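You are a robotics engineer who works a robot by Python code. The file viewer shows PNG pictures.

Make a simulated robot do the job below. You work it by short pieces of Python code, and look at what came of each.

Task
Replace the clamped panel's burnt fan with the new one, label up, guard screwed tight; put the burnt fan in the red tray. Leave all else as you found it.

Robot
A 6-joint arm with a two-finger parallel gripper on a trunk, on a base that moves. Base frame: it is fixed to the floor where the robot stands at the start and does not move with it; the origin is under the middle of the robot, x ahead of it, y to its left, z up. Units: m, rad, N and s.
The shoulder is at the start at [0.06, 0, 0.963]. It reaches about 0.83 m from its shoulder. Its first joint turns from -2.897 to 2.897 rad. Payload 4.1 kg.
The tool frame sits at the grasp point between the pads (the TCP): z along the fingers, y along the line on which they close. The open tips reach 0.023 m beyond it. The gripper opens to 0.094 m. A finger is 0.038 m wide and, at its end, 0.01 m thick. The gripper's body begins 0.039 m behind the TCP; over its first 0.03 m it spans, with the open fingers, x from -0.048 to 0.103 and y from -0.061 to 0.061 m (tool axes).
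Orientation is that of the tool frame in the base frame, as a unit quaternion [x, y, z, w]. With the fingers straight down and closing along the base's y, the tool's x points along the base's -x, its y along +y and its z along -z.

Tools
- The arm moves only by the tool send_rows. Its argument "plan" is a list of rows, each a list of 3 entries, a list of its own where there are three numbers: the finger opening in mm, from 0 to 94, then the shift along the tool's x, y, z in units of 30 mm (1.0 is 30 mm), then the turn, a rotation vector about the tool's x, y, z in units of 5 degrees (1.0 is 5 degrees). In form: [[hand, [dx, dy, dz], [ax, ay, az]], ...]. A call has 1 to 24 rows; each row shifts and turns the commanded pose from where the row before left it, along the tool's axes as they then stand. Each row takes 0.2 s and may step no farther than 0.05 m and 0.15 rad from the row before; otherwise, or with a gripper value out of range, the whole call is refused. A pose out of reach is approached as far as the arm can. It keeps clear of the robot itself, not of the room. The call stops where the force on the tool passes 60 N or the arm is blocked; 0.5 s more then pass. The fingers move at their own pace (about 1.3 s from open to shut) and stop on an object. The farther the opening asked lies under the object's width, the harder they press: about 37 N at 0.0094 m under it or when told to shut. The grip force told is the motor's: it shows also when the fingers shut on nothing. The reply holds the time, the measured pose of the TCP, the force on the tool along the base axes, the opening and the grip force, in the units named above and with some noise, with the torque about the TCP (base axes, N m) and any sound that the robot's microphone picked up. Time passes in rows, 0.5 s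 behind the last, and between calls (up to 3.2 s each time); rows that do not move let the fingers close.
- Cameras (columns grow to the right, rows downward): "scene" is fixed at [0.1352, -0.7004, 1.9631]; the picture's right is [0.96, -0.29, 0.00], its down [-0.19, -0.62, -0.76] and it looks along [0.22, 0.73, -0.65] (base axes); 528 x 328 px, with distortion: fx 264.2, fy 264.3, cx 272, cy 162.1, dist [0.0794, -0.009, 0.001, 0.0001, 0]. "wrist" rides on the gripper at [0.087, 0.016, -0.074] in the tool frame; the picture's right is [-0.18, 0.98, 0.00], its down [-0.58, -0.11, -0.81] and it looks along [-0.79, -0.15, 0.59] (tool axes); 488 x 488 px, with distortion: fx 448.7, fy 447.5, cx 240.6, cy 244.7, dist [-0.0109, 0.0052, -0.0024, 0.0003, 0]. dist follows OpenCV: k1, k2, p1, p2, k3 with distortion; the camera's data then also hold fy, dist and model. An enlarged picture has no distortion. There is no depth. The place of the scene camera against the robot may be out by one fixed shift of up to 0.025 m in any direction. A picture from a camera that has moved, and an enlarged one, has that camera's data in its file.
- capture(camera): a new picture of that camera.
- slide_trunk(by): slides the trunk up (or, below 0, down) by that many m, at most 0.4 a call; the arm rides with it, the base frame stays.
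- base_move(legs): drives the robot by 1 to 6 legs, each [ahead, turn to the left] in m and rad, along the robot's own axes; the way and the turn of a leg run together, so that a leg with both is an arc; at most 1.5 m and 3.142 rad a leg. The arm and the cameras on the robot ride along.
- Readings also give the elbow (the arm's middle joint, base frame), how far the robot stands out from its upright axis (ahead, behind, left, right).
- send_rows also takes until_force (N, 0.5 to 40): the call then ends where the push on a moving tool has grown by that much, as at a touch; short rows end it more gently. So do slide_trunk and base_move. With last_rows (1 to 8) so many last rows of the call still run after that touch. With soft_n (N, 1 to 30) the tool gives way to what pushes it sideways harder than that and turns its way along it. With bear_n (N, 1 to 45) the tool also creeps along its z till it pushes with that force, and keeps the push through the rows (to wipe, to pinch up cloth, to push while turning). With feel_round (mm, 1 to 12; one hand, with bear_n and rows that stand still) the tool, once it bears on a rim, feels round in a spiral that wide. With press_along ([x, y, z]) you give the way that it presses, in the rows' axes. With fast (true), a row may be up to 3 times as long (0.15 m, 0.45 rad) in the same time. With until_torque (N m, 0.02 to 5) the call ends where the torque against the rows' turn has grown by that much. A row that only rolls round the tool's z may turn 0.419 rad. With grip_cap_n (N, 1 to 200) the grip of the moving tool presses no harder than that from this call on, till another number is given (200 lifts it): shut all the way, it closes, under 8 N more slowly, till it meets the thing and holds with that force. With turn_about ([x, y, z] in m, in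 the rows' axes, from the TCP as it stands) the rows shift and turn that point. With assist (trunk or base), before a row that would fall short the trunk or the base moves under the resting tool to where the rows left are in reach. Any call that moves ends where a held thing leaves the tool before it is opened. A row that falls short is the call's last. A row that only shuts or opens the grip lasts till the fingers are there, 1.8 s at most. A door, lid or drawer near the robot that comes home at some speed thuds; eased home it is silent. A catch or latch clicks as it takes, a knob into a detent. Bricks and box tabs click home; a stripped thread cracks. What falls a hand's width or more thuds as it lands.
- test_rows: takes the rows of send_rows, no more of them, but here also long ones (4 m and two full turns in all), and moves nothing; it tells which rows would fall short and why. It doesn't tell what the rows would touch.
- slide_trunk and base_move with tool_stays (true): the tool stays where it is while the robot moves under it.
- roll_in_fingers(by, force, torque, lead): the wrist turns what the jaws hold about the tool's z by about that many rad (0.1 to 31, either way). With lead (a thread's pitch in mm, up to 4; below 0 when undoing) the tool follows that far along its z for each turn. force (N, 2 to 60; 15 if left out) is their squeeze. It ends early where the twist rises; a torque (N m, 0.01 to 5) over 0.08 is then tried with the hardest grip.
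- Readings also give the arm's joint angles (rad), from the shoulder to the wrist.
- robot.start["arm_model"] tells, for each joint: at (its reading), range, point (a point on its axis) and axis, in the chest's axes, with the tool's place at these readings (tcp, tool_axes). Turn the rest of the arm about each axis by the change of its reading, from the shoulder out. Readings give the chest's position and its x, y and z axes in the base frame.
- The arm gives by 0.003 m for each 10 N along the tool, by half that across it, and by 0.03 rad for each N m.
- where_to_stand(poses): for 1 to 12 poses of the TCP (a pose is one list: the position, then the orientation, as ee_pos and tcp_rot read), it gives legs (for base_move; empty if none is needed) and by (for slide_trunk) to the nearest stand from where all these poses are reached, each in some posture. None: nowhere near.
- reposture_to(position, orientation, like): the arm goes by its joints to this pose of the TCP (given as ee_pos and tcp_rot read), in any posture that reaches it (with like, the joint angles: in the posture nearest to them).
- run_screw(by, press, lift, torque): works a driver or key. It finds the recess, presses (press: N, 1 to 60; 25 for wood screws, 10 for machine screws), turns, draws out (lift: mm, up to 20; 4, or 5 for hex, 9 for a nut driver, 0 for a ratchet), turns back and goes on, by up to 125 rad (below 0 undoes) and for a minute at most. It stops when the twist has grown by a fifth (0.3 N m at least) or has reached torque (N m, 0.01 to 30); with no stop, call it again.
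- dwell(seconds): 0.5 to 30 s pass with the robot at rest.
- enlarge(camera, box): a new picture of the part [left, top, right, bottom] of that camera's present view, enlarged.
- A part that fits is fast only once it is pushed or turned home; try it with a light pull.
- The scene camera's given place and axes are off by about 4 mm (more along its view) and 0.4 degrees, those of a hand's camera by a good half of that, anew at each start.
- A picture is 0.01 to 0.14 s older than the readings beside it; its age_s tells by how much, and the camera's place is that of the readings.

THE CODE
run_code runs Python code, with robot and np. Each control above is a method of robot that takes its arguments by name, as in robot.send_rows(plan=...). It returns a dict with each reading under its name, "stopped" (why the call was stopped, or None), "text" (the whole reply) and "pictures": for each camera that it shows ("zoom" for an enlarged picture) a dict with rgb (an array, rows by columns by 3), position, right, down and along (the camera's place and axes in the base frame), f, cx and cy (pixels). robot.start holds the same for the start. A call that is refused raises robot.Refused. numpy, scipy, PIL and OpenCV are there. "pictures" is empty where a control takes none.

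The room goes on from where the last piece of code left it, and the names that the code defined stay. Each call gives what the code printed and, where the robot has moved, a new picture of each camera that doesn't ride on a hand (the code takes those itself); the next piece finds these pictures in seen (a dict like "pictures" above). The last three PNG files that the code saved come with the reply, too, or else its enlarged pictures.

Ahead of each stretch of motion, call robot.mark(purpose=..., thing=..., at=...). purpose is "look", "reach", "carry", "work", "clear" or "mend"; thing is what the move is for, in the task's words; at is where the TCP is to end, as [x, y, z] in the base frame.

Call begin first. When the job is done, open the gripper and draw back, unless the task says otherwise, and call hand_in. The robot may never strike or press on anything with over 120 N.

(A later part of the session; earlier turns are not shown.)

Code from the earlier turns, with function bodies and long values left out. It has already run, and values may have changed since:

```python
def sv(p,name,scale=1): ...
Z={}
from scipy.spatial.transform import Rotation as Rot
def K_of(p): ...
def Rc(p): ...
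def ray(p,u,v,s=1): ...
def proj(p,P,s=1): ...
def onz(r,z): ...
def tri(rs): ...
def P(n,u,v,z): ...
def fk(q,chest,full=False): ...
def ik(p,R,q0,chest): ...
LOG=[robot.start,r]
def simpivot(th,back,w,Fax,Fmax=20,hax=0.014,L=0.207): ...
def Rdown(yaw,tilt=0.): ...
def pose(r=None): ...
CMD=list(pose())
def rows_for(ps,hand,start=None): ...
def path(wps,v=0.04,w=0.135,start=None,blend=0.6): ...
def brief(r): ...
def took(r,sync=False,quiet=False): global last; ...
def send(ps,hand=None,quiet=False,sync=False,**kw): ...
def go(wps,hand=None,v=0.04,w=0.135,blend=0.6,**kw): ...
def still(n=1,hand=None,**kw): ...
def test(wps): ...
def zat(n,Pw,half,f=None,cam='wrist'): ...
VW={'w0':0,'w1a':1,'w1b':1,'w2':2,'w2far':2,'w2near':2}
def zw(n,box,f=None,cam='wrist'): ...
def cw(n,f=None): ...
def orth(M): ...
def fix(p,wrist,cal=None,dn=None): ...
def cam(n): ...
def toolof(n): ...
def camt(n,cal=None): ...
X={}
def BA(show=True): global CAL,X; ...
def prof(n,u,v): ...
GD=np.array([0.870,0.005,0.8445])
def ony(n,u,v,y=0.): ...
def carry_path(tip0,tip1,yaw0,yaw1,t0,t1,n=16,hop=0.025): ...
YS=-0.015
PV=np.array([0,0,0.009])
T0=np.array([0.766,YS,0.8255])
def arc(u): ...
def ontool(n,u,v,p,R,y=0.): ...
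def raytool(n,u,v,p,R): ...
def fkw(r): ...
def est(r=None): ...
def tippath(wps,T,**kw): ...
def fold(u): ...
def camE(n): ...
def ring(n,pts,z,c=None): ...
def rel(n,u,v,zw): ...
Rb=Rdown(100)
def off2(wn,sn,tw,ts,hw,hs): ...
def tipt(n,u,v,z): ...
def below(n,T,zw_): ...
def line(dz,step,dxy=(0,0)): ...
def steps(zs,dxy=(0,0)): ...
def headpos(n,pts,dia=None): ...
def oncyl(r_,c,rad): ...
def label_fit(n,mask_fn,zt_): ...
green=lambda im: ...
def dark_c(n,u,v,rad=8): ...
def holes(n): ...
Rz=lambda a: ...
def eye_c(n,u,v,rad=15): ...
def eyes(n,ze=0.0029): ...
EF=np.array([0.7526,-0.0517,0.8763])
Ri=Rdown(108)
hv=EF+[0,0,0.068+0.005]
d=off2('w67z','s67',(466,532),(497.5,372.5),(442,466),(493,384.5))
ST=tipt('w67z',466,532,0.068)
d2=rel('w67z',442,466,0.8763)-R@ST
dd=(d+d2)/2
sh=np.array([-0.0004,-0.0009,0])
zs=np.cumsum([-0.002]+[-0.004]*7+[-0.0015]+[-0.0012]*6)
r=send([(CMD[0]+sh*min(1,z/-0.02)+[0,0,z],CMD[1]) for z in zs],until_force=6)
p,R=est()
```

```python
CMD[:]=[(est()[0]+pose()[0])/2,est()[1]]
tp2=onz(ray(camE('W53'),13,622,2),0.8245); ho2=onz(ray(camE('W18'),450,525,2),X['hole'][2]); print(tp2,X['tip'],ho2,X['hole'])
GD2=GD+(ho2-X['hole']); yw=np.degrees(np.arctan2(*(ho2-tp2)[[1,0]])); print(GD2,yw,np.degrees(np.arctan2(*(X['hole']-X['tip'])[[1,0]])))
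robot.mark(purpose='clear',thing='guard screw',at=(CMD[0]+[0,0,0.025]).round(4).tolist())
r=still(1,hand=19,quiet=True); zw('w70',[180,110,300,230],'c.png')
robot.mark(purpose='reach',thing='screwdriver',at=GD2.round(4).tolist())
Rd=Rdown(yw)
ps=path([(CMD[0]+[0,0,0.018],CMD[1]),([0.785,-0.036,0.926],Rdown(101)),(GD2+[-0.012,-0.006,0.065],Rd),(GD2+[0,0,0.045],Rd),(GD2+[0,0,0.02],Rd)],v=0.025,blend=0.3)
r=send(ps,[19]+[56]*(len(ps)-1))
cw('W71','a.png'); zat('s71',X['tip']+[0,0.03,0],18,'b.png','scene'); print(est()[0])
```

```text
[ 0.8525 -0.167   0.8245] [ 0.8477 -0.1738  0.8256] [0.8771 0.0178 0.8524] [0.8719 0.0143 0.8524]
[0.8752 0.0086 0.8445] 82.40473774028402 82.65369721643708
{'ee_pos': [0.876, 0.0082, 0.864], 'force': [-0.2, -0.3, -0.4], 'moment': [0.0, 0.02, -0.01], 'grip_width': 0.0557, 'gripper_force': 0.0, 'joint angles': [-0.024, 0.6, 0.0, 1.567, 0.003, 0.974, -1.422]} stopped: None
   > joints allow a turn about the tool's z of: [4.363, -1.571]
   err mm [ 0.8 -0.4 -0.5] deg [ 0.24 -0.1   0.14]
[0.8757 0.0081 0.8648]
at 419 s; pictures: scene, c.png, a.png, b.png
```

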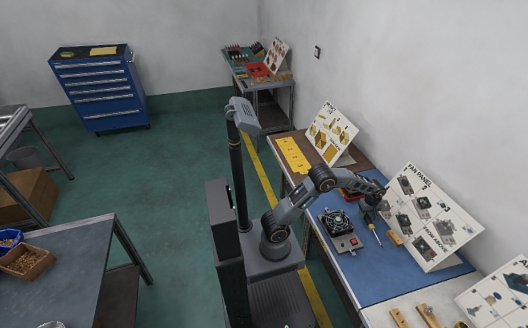

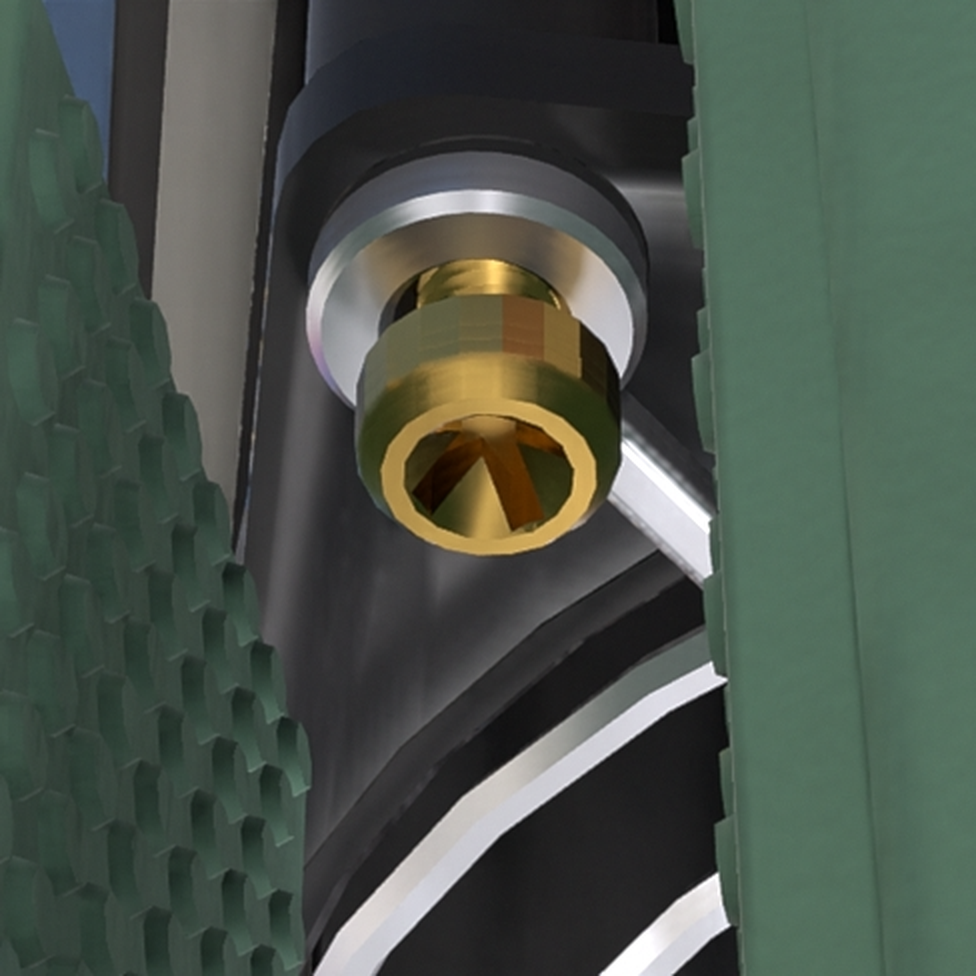

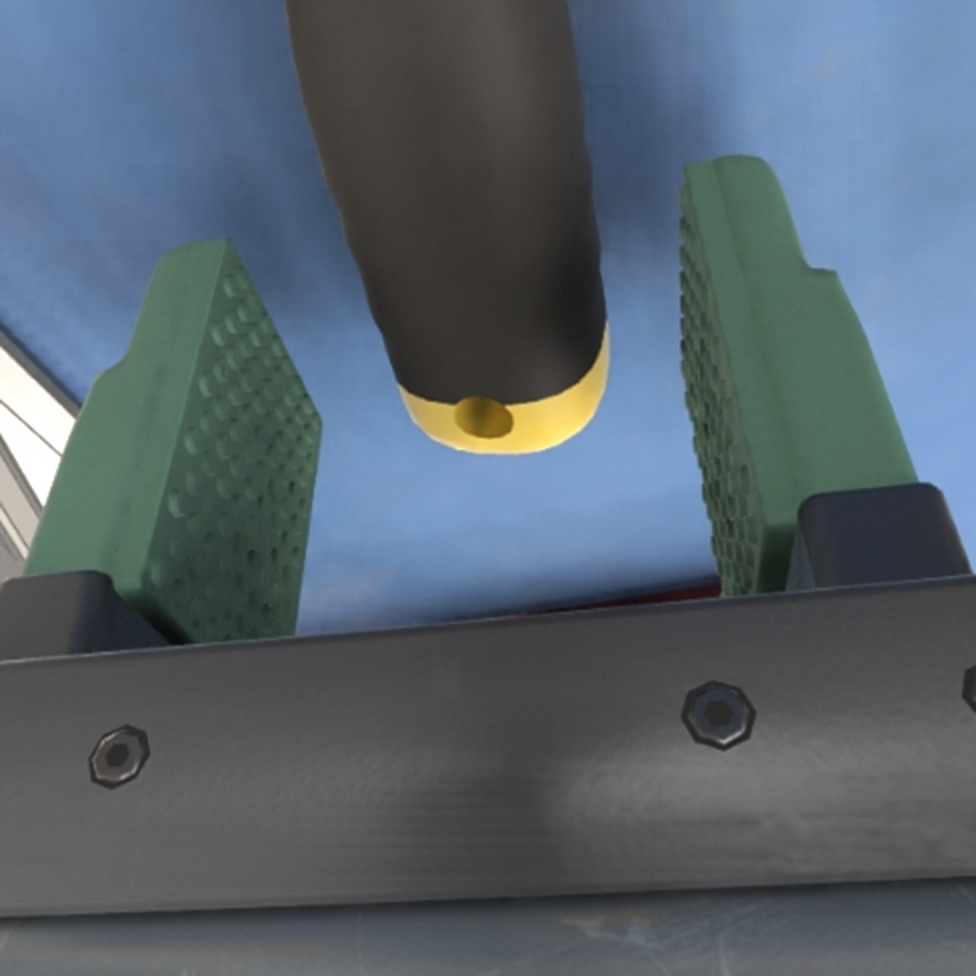

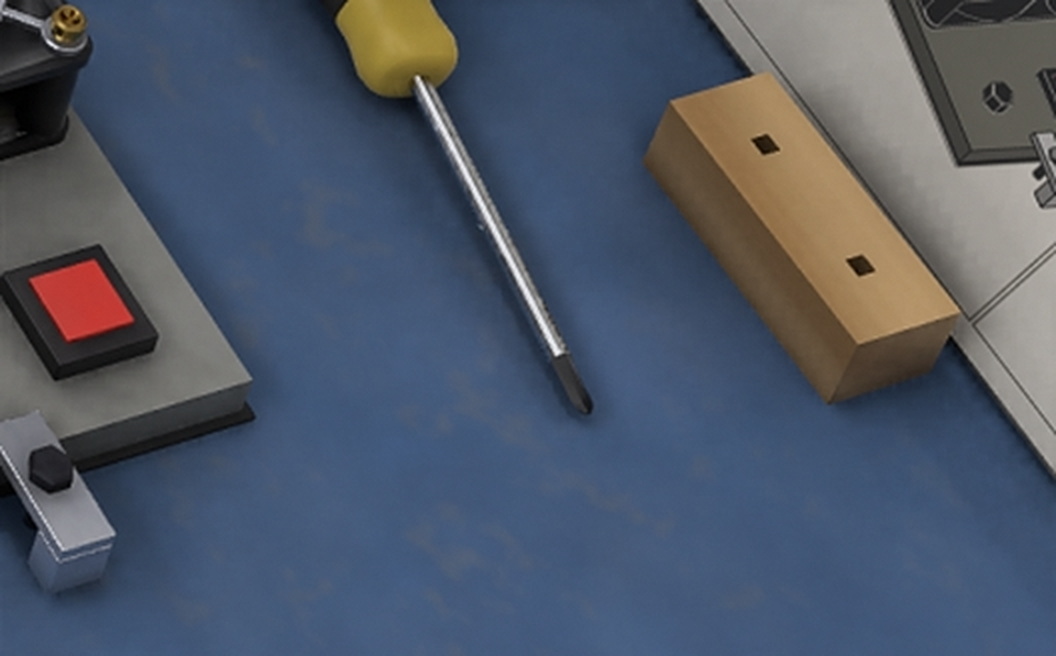

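```python
p,R=est(); hrel=rel('W71',484,418,X['hole'][2]); print(R.T@hrel, est(LOG[VW['W5']])[1].T@rel('W5',468,526,X['hole'][2]))
h5=est(LOG[VW['W5']])[1].T@rel('W5',468,526,X['hole'][2])
dl=hrel-R@(h5+[-0.0025,0,0]); dl[2]=0.8448-p[2]; print(dl)
r=go([(CMD[0]+dl+[0,0,0.005],Rd)],v=0.008,hand=50)
r=go([(CMD[0]+[0,0,-0.005],Rd)],v=0.002,until_force=4)
r=still(1,hand=0,grip_cap_n=10)
cw('W72','a.png'); zat('s72',X['tip']+[0,0.03,0],18,'b.png','scene'); print(est()[0],CMD[0])
```

```text
[-0.0101 -0.0008  0.0125] [-0.0062 -0.0022 -0.0085]
[-0.0012  0.0017 -0.02  ]
{'ee_pos': [0.8748, 0.0118, 0.8491], 'force': [0.1, -0.2, -0.9], 'moment': [0.03, -0.07, -0.01], 'grip_width': 0.0497, 'gripper_force': 0.0, 'joint angles': [-0.03, 0.621, 0.0, 1.583, 0.003, 0.937, -1.419]} stopped: None
   > joints allow a turn about the tool's z of: [4.363, -1.571]
   err mm [ 0.8  1.6 -0.4] deg [ 0.24 -0.1   0.14]
{'ee_pos': [0.875, 0.0118, 0.8432], 'force': [0.5, -0.6, -0.3], 'moment': [-0.01, -0.01, -0.03], 'grip_width': 0.0497, 'gripper_force': 0.2, 'joint angles': [-0.031, 0.63, 0.0, 1.585, 0.003, 0.927, -1.417]} stopped: None
   > joints allow a turn about the tool's z of: [4.363, -1.571]
   err mm [ 1.   1.6 -1.3] deg [ 0.24 -0.1   0.14]
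{'ee_pos': [0.8749, 0.0114, 0.8429], 'force': [1.1, 0.1, 0.5], 'moment': [0.0, 0.0, 0.0], 'grip_width': 0.0334, 'gripper_force': 10.5, 'joint angles': [-0.031, 0.63, 0.0, 1.585, 0.003, 0.927, -1.415]} stopped: None
   > mean force: [0.02, 0.21, -0.08]
   > joints allow a turn about the tool's z of: [4.363, -1.571]
   err mm [ 0.9  1.2 -1.6] deg [ 0.08 -0.09  0.14]
[0.8745 0.0117 0.8443] [0.874  0.0102 0.8445]
at 422 s; pictures: scene, a.png, b.png
```

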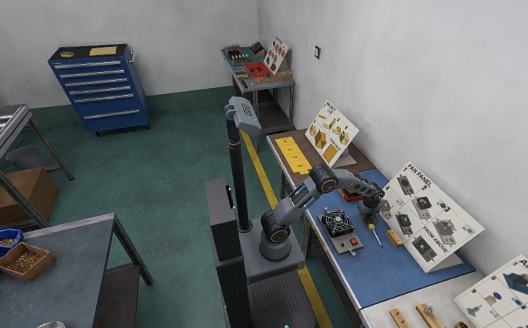

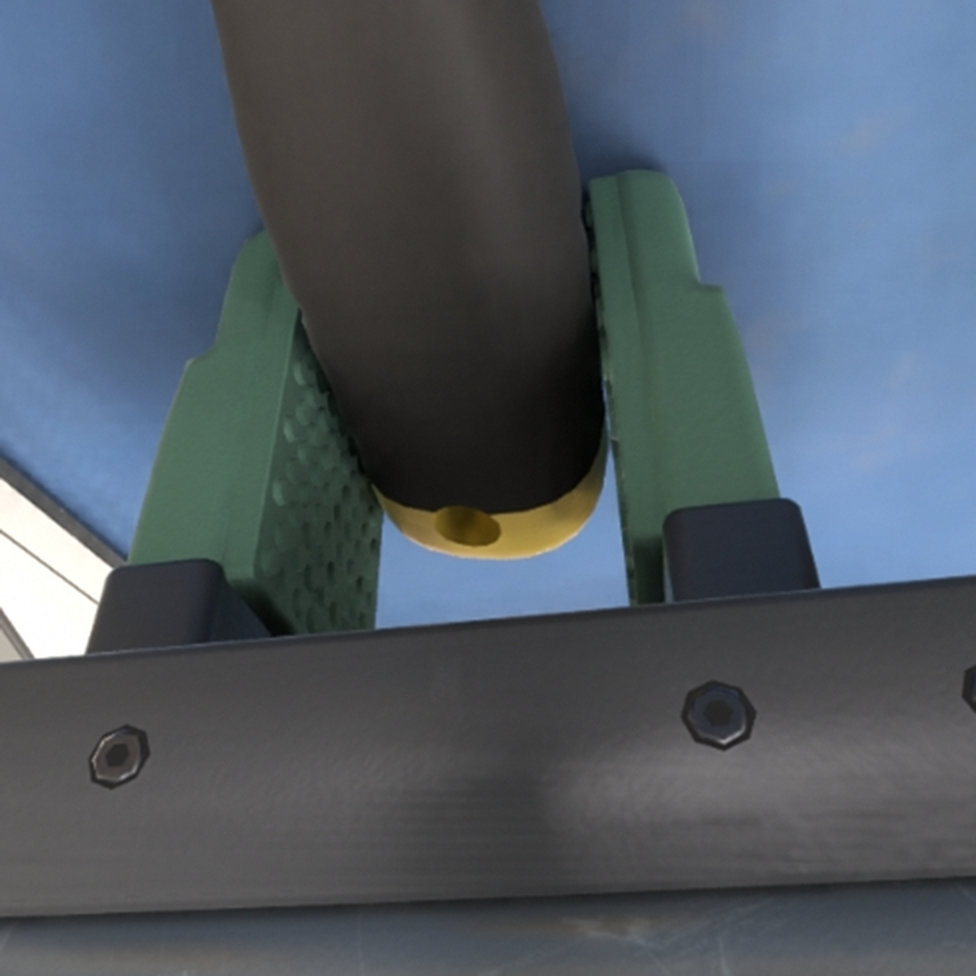

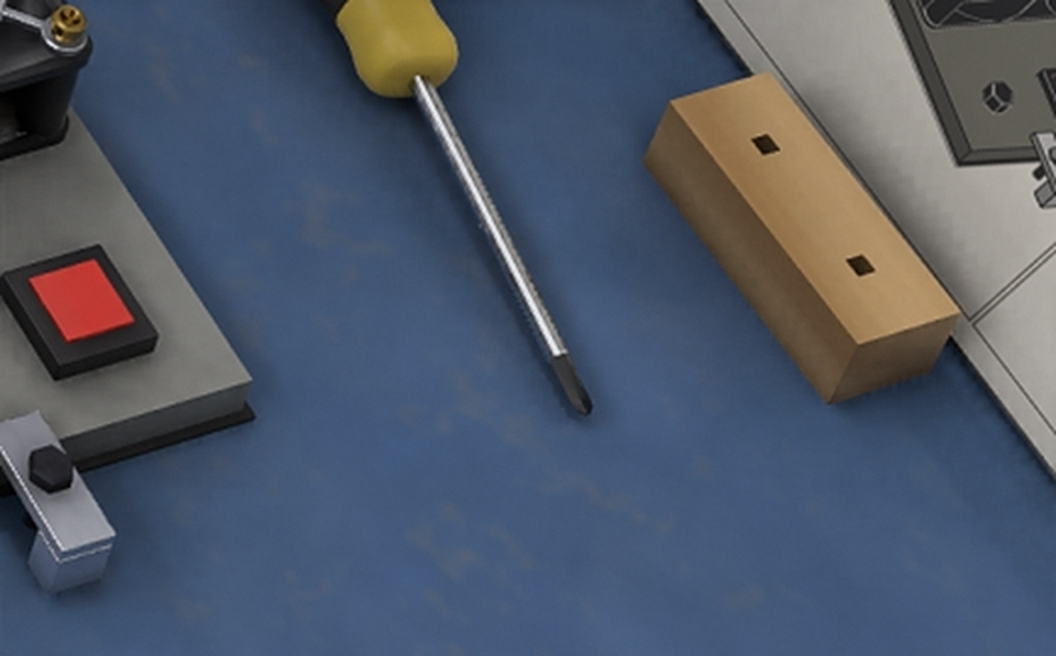

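```python
CMD[0]=CMD[0]+[0.0008,0.0008,-0.0005]
TIPL=np.array([0.1815,0,0.0214]); TIPV=np.array([-0.002,-0.0003,0.184]); TIP=TIPL
ps=carry_path(CMD[0]+CMD[1]@TIP,np.array([0.7645+0.010,YS,0.835]),yw,0.5,0,38)
robot.mark(purpose='carry',thing='screwdriver',at=ps[-1][0].round(4).tolist())
r=send(ps,0)
cw('W73'); dif=np.abs(Z['W73']['rgb'][250:275,215:255].astype(int)-Z['W6']['rgb'][250:275,215:255]).mean(); print('handle diff',dif, est()[0]+est()[1]@TIP)
if dif<15 and not r['stopped']:
    robot.mark(purpose='work',thing='screwdriver',at=[0.768,-0.015,1.007])
    r=go([(CMD[0]+[-0.006,0,-0.009],CMD[1]),(CMD[0]+[-0.010,0,-0.0105],CMD[1])],v=0.003,until_force=3)
    c0=CMD[0]+CMD[1]@PV; L0=np.linalg.norm((c0-T0)[[0,2]]); ph0=np.degrees(np.arctan2(c0[2]-T0[2],c0[0]-T0[0])); print(L0,ph0)
    r=send([arc(u) for u in np.linspace(0,0.993,21)[1:]])
cw('W74','b.png'); zat('s74',T0+[0.0,0,0.09],16,'a.png','scene')
p,R=est(); print(proj(cam('s74'),[p+R@[0,0,z] for z in (0.085,0.12,0.15,0.187)],2))
```

```text
{'ee_pos': [0.9035, -0.0145, 0.9643], 'force': [0.5, 0.1, -1.6], 'moment': [0.02, -0.06, -0.01], 'grip_width': 0.033, 'gripper_force': 10.0, 'joint angles': [0.028, 0.281, 0.0, 1.857, 0.096, 0.344, -0.131]} stopped: None
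   > joints allow a turn about the tool's z of: [3.142, -2.793]
   err mm [-0.8 -0.6  0.7] deg [ 0.03 -0.07  0.48]
handle diff 6.404333333333334 [ 0.7739 -0.016   0.8353]
{'ee_pos': [0.8945, -0.0147, 0.9541], 'force': [0.9, 0.4, -0.4], 'moment': [0.03, -0.08, -0.03], 'grip_width': 0.033, 'gripper_force': 9.7, 'joint angles': [0.03, 0.267, 0.0, 1.908, 0.112, 0.304, -0.147]} stopped: None
   > joints allow a turn about the tool's z of: [3.142, -2.793]
   err mm [ 0.2 -0.8  1. ] deg [ 0.06 -0.07  0.37]
0.1801351784961441 41.991410442127865
{'ee_pos': [0.7666, -0.0144, 1.0055], 'force': [0.6, -0.3, -0.3], 'moment': [-0.04, -0.07, 0.02], 'grip_width': 0.0318, 'gripper_force': 11.5, 'joint angles': [0.031, 0.105, 0.0, 1.833, 0.003, 1.201, -0.054]} stopped: None
   > joints allow a turn about the tool's z of: [2.967, -2.967]
   err mm [-0.4  0.6 -1.2] deg [0.11 0.15 0.42]
[[526.7528 321.1377]
 [499.7377 412.9672]
 [477.2956 489.2524]
 [450.4812 580.4001]]
at 432 s; pictures: scene, b.png, a.png
```

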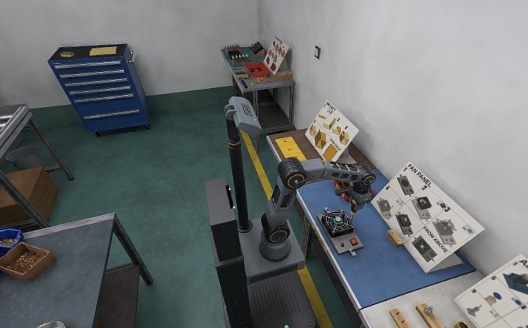

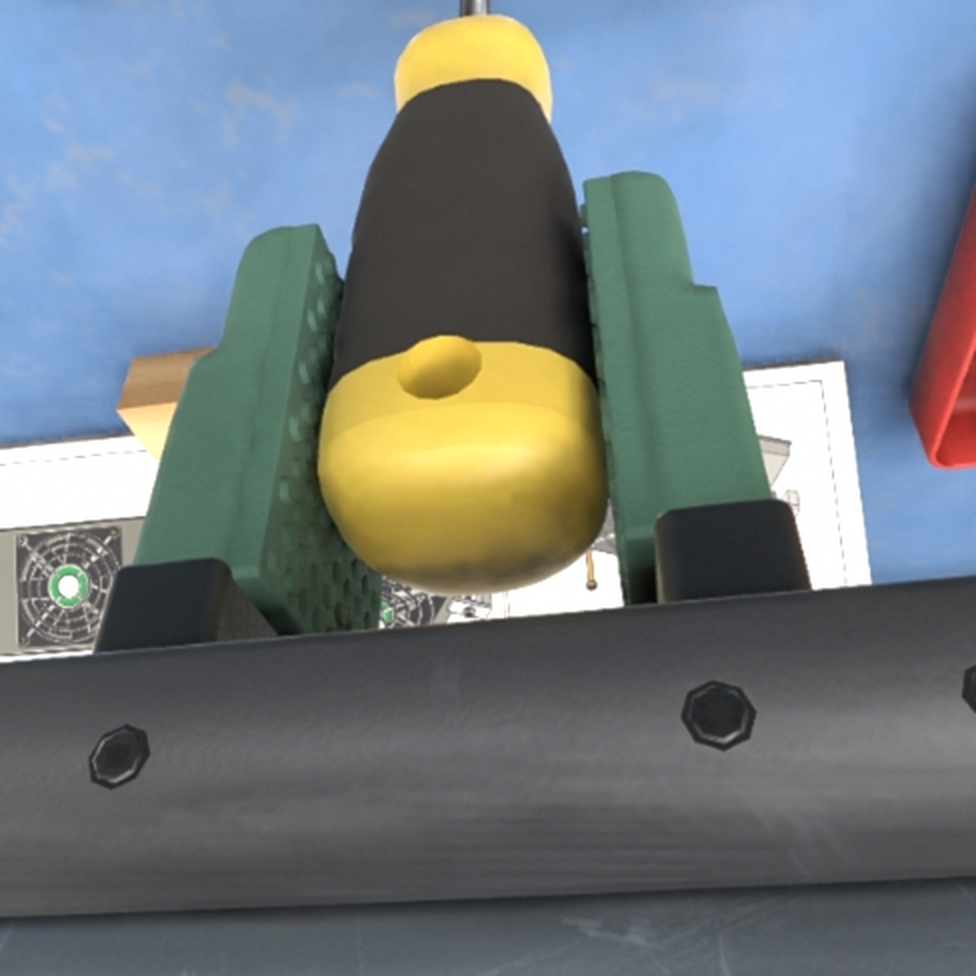

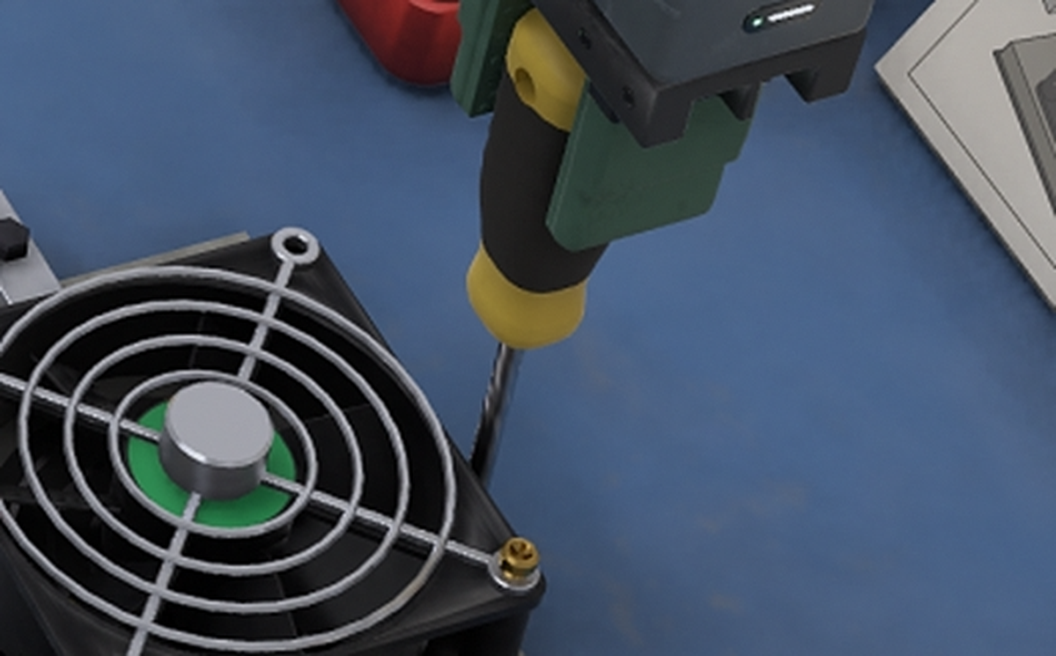

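```python
TIP=np.array([0.001,-0.0005,0.1848]); Rv=Rdown(0.5)
SF=np.array([0.7521,-0.0519,0.8849]); SN=np.array([0.6463,0.0522,0.8849])
tgt=SF+[0,0,0.006]-Rv@TIP
robot.mark(purpose='carry',thing='screwdriver',at=tgt.round(4).tolist())
r=still(2,hand=0,grip_cap_n=200)
r=go([(CMD[0]+[0.002,-0.002,0.066],Rv),(tgt+[0.004,0.01,0.005],Rv),(tgt,Rv)],v=0.025)
zat('s75',SF+[0,0,0.003],5,'c.png','scene')
p,R=est(); print(p+R@TIP-SF,proj(cam('s75'),[p+R@TIP,SF,p+R@(TIP-[0,0,0.014])],2))
```

```text
{'ee_pos': [0.7663, -0.0142, 1.0055], 'force': [0.3, 0.6, -0.1], 'moment': [-0.02, 0.0, 0.0], 'grip_width': 0.0311, 'gripper_force': 35.3, 'joint angles': [0.03, 0.105, 0.0, 1.834, 0.002, 1.201, -0.052]} stopped: None
   > mean force: [0.46, -0.02, -0.06]
   > joints allow a turn about the tool's z of: [2.967, -2.967]
   err mm [-0.7  0.8 -1.2] deg [0.11 0.15 0.42]
{'ee_pos': [0.752, -0.051, 1.0759], 'force': [-0.3, 0.2, 0.1], 'moment': [0.0, 0.03, -0.03], 'grip_width': 0.0311, 'gripper_force': 36.2, 'joint angles': [0.126, 0.031, 0.0, 1.71, 0.003, 1.396, -0.147]} stopped: None
   > joints allow a turn about the tool's z of: [3.142, -2.793]
   err mm [-1.1  0.4  0.2] deg [ 0.12 -0.11  0.42]
[-0.0003  0.0003  0.0067] [[510.2004 325.9437]
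 [504.3849 354.1029]
 [527.4454 268.8815]]
at 434 s; pictures: scene, c.png
```

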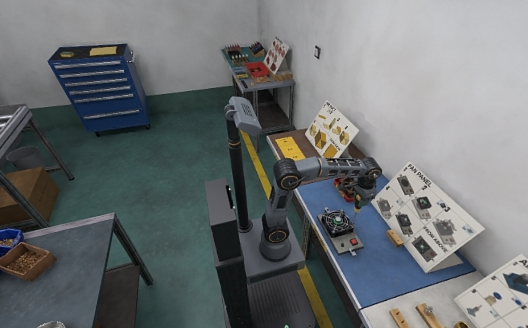

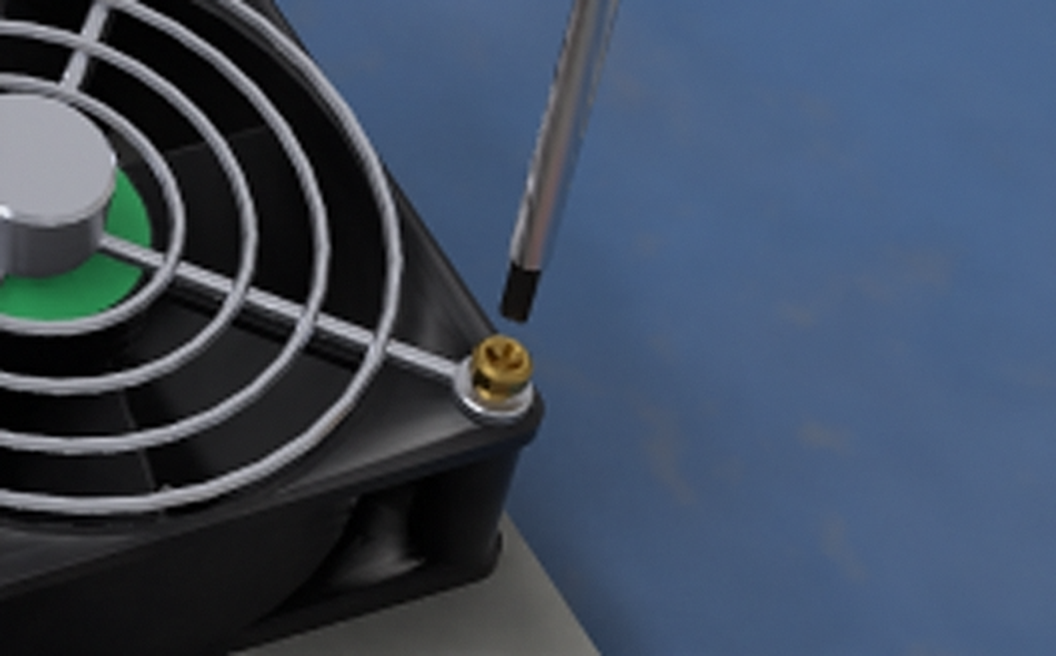

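```python
robot.mark(purpose='work',thing='guard screw',at=(tgt+[0,0,-0.012]).round(4).tolist())
r=robot.run_screw(by=45,press=10,lift=4); took(r,True); print(r['tcp_rot'])
zat('s76',SF+[0,0,0.003],5,'c.png','scene'); cw('W76','b.png')
p,R=est(); print(p+R@TIP-SF)
```

```text
{'ee_pos': [0.7519, -0.0523, 1.0707], 'force': [0.0, -0.1, -2.0], 'moment': [-0.01, -0.02, 0.02], 'grip_width': 0.0311, 'gripper_force': 35.2, 'joint angles': [0.129, 0.031, 0.0, 1.726, 0.007, 1.379, 2.178]} stopped: None
   > turned: 10.263
[0.915, 0.402, 0.004, -0.002]
[0.001  0.0021 0.0004]
at 490 s; pictures: scene, c.png, b.png
```

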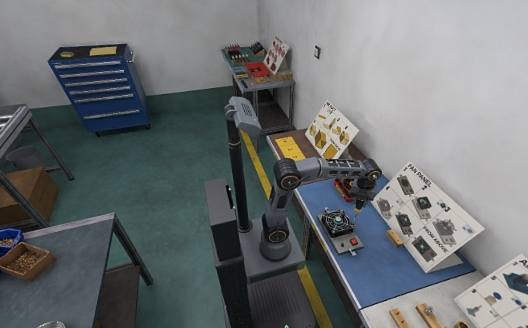

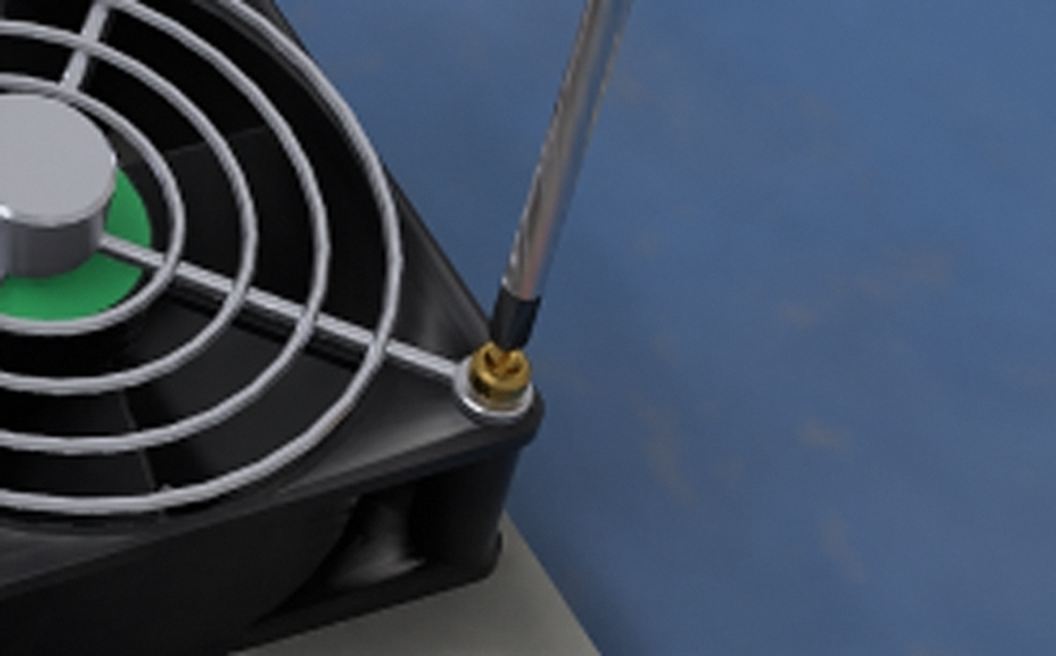

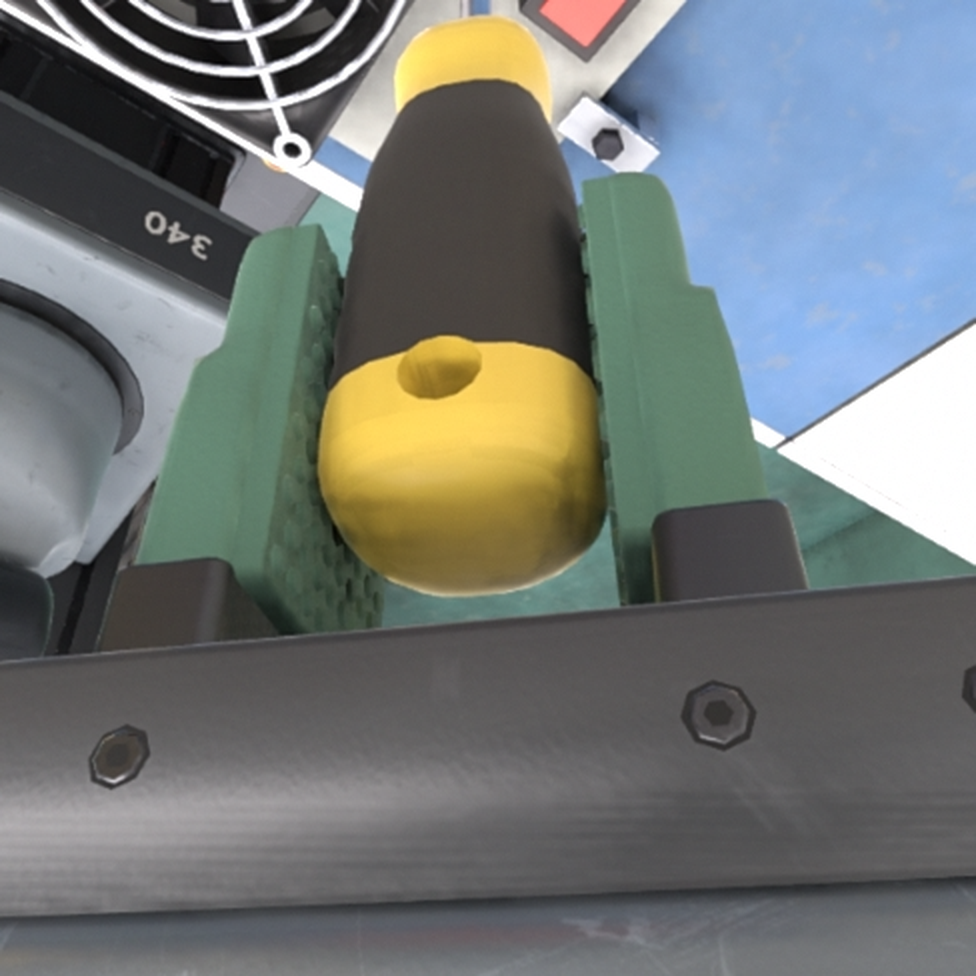

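```python
r=robot.run_screw(by=35,press=10,lift=4); took(r,True); print(r['tcp_rot'])
zat('s77',SF+[0,0,0.003],5,'c.png','scene')
p,R=est(); print(p+R@TIP-SF)
```

```text
{'ee_pos': [0.7542, -0.052, 1.0667], 'force': [-0.1, 0.0, -0.8], 'moment': [0.01, -0.04, -0.02], 'grip_width': 0.0311, 'gripper_force': 35.3, 'joint angles': [0.129, 0.037, 0.0, 1.726, 0.007, 1.377, 1.836]} stopped: None
   > turned: 15.952
[0.834, 0.552, 0.003, -0.003]
[ 0.001   0.0022 -0.002 ]
at 537 s; pictures: scene, c.png
```

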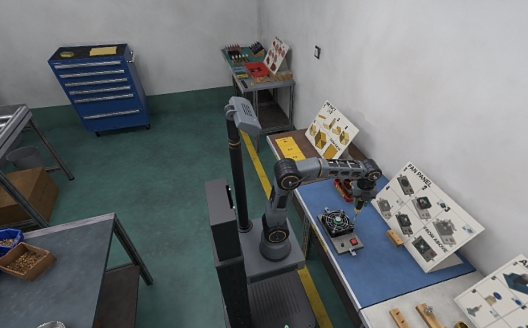

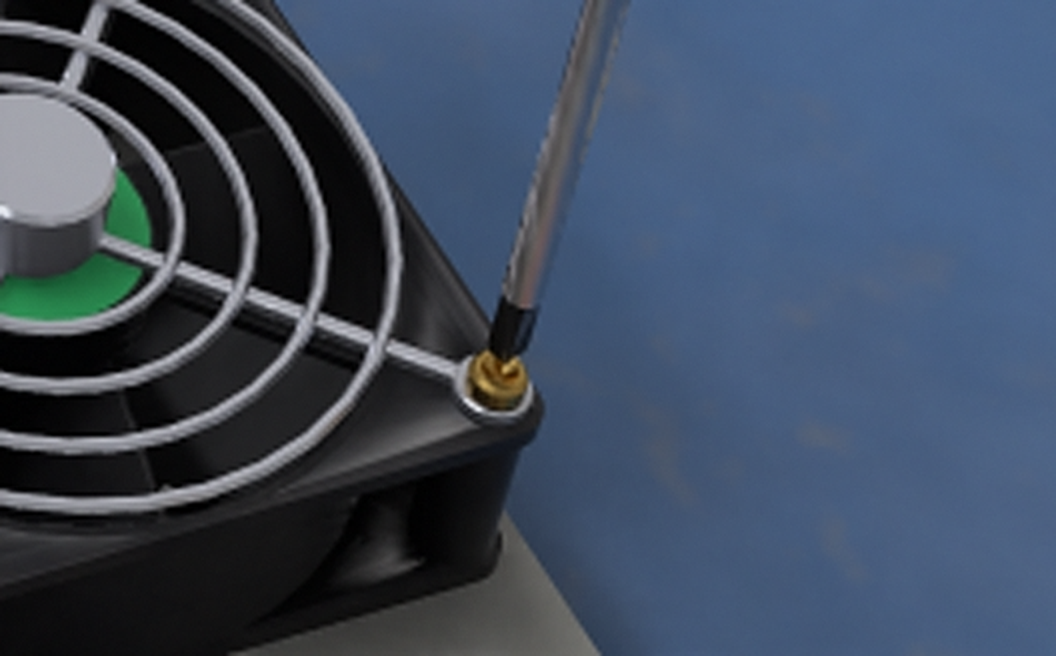

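```python
r=robot.run_screw(by=15,press=10,lift=4); took(r,True); print(r['text'])
zat('s78',SF+[0,0,0.003],5,'c.png','scene'); cw('W78','b.png')
p,R=est(); print(p+R@TIP-SF)
```

```text
{'ee_pos': [0.7543, -0.0519, 1.0616], 'force': [-1.2, 0.1, -0.2], 'moment': [0.03, 0.03, 0.0], 'grip_width': 0.0311, 'gripper_force': 35.5, 'joint angles': [0.131, 0.047, 0.0, 1.733, 0.009, 1.368, 1.527]} stopped: the twist has grown
   > turned: 5.707
   > stopped: the twist has grown
clock: 554.7
ee_pos: [0.7543, -0.0519, 1.0616]
tcp_rot: [0.741, 0.672, 0.001, -0.005]
force: [-1.2, 0.1, -0.2]
moment: [0.03, 0.03, 0.0]
grip_width: 0.0311
gripper_force: 35.5
joint angles: [0.131, 0.047, 0.0, 1.733, 0.009, 1.368, 1.527]
elbow: [0.4193, -0.0094, 1.2727]
trunk travel left (down, up): [-0.393, 0.197]
robot x, y, heading: [0.3103, 0.0006, -0.007]
stands out: [0.494, 0.255, 0.276, 0.268]
chest position: [0.3111, -0.0013, 0.9626]
chest axes: [[1.0, -0.0065, 0.0002], [0.0065, 1.0, -0.0001], [-0.0002, 0.0001, 1.0]]
turned: 5.707
stopped: the twist has grown
[ 0.0004  0.0022 -0.0082]
at 555 s; pictures: scene, c.png, b.png
```

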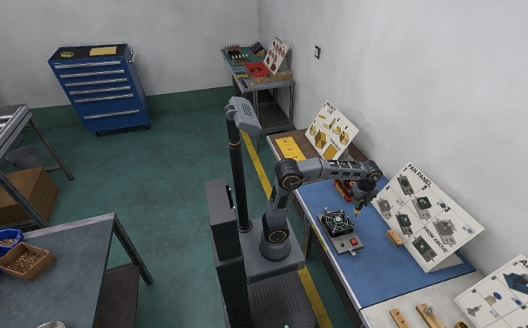

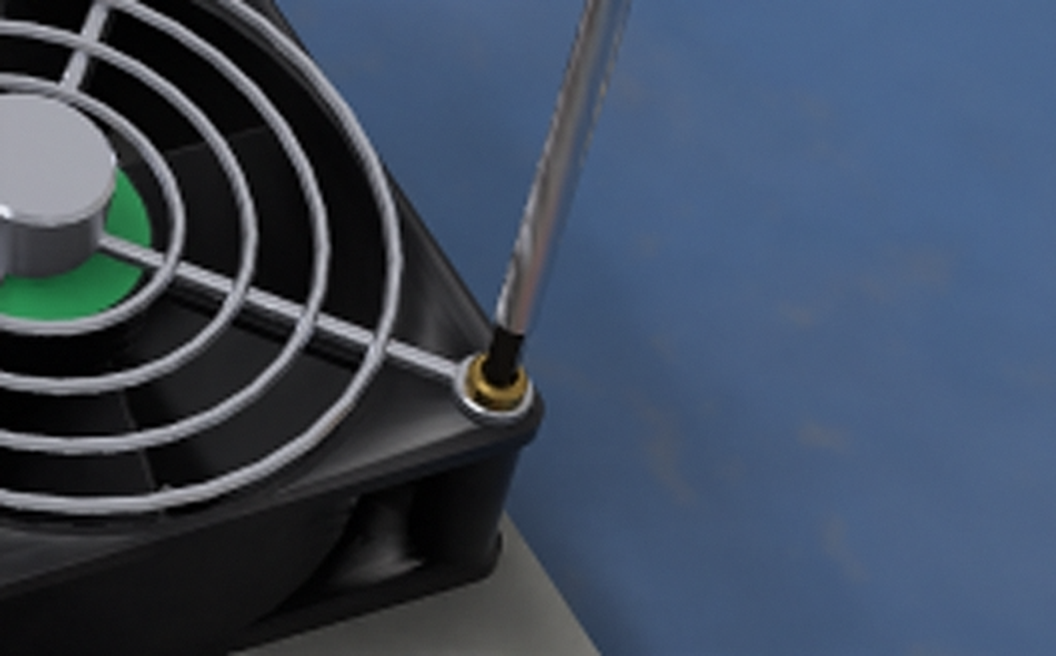

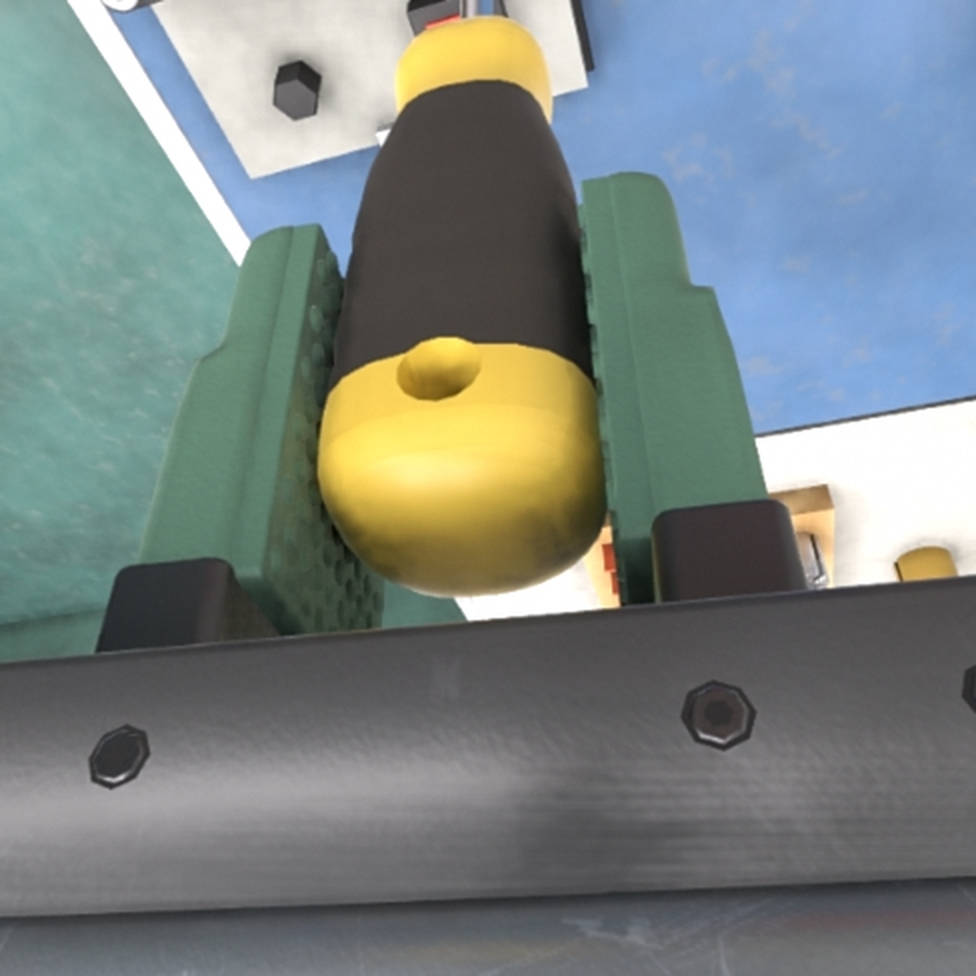

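```python
def twist(n,deg,**kw):
    R0=est()[1]
    r=robot.send_rows(plan=[[0,[0,0,0],[0,0,0]]]*kw.pop('pre',0)+[[0,[0,0,0],[0,0,deg/5]]]*n,**kw); took(r,True)
    print('turned deg',np.degrees(Rot.from_matrix(R0.T@est()[1]).as_rotvec()).round(2)); return r
r=twist(14,1.0,pre=4,bear_n=15,until_torque=0.45)
p,R=est(); print(p+R@TIP-SF)
```

```text
{'ee_pos': [0.7537, -0.0513, 1.0613], 'force': [-0.5, 0.1, 13.6], 'moment': [0.05, 0.08, 0.37], 'grip_width': 0.0311, 'gripper_force': 35.0, 'joint angles': [0.126, 0.044, 0.0, 1.74, 0.003, 1.361, 1.763]} stopped: None
   > joints allow a turn about the tool's z of: [1.222, -4.712]
turned deg [-0.2  -0.33 13.17]
[ 0.0006  0.0021 -0.0093]
at 561 s; pictures: scene
```

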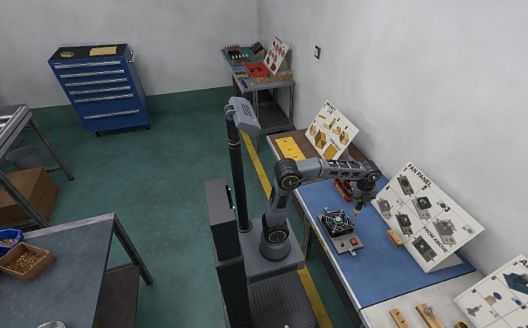

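```python
r=twist(4,1.0,bear_n=15,until_torque=0.2)
cw('W79','b.png')
```

```text
{'ee_pos': [0.7533, -0.0512, 1.0613], 'force': [-1.3, -0.8, 16.0], 'moment': [0.02, 0.13, 0.43], 'grip_width': 0.0311, 'gripper_force': 35.5, 'joint angles': [0.126, 0.042, 0.0, 1.742, 0.003, 1.358, 1.833]} stopped: None
   > joints allow a turn about the tool's z of: [1.047, -4.712]
turned deg [-0.17  0.04  4.01]
at 562 s; pictures: scene, b.png
```

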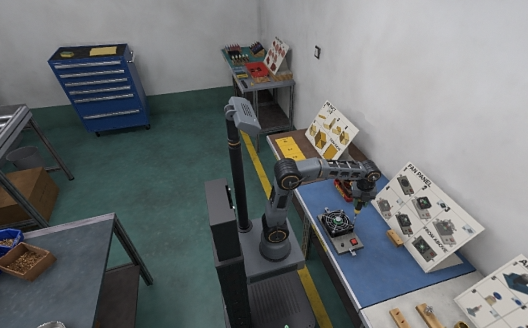

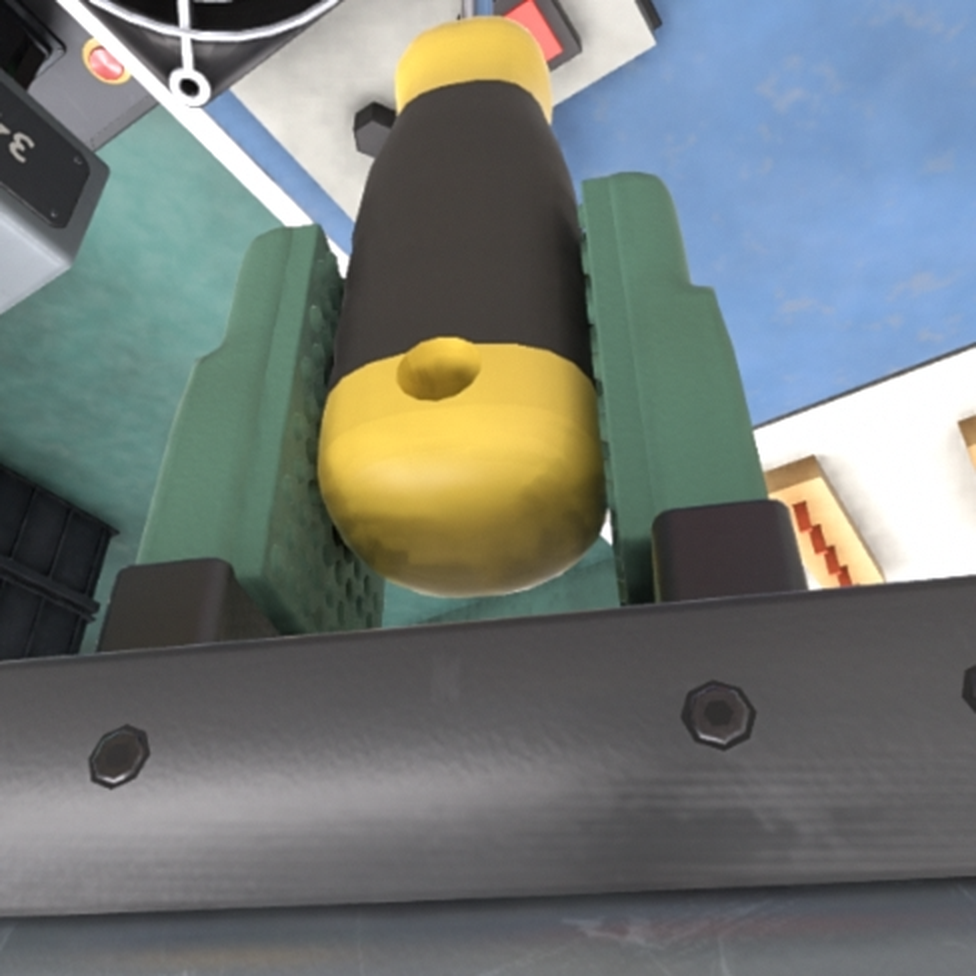

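```python
r=twist(8,1.1,bear_n=17,until_torque=0.18)
```

```text
{'ee_pos': [0.7553, -0.0518, 1.0621], 'force': [-1.9, 0.4, 15.6], 'moment': [0.02, 0.24, 0.48], 'grip_width': 0.0311, 'gripper_force': 34.7, 'joint angles': [0.126, 0.052, 0.0, 1.73, 0.003, 1.368, 1.988]} stopped: None
   > joints allow a turn about the tool's z of: [0.873, -4.887]
turned deg [ 0.43 -0.15  8.88]
at 564 s; pictures: scene
```

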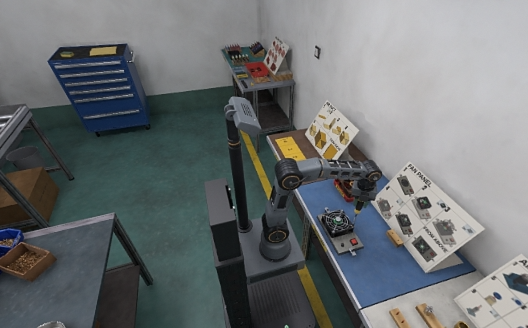

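```python
tt=[est(x)[1].T@(np.r_[SF[:2],est(x)[0][2]-0.1848]-est(x)[0]) for x in LOG[-6:]]; print(np.array(tt))
TIP=np.array([-0.0005,-0.0005,0.1848])
CMD[:]=est(); CMD[0]=CMD[0]+[0,0,-0.004]
Rv=Rdown(0); tgt=SN+[0,0,0.008]-Rv@TIP
robot.mark(purpose='carry',thing='screwdriver',at=tgt.round(4).tolist())
r=go([(CMD[0]+[0,0,0.004],Rz(1.5)@CMD[1]),(CMD[0]+[0,0,0.02],Rz(1.5)@CMD[1])],v=0.007,blend=0.2)
zat('s80',SF+[0,0,0.003],5,'b.png','scene')
CMD[:]=est(); tgt=SN+[0,0,0.006]-Rv@TIP
r=go([(CMD[0]+[-0.015,0.015,0.014],Rdown(-92)),(tgt+[0.02,-0.02,0.016],Rdown(-15)),(tgt,Rv)],v=0.02,blend=0.3)
zat('s81',SN+[0,0,0.003],5,'c.png','scene')
p,R=est(); print(p+R@TIP-SN,proj(cam('s81'),[p+R@TIP,SN],2))
```

```text
[[-0.0015  0.0002  0.1848]
 [-0.0015 -0.0005  0.1848]
 [-0.0012 -0.0006  0.1848]
 [-0.0012 -0.0004  0.1848]
 [-0.0013 -0.0007  0.1848]
 [-0.0015 -0.0008  0.1848]]
{'ee_pos': [0.7541, -0.0515, 1.0742], 'force': [0.0, -0.1, -1.0], 'moment': [0.0, 0.02, -0.01], 'grip_width': 0.0311, 'gripper_force': 35.6, 'joint angles': [0.126, 0.045, 0.0, 1.7, 0.003, 1.401, 1.972]} stopped: None
   > joints allow a turn about the tool's z of: [1.047, -4.887]
   err mm [-0.9  0.2 -2.6] deg [ 0.13 -0.13 -0.64]
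{'ee_pos': [0.6443, 0.0524, 1.0758], 'force': [-0.8, 0.6, -0.7], 'moment': [-0.02, 0.01, -0.01], 'grip_width': 0.0311, 'gripper_force': 35.2, 'joint angles': [-0.199, -0.304, 0.0, 2.04, 0.007, 1.405, 0.195]} stopped: None
   > joints allow a turn about the tool's z of: [2.793, -3.142]
   err mm [-1.5 -0.3  0.1] deg [ 0.34  0.11 -0.34]
[-0.0014  0.0022  0.0064] [[494.698  321.1882]
 [503.8402 355.6268]]
at 569 s; pictures: scene, b.png, c.png
```

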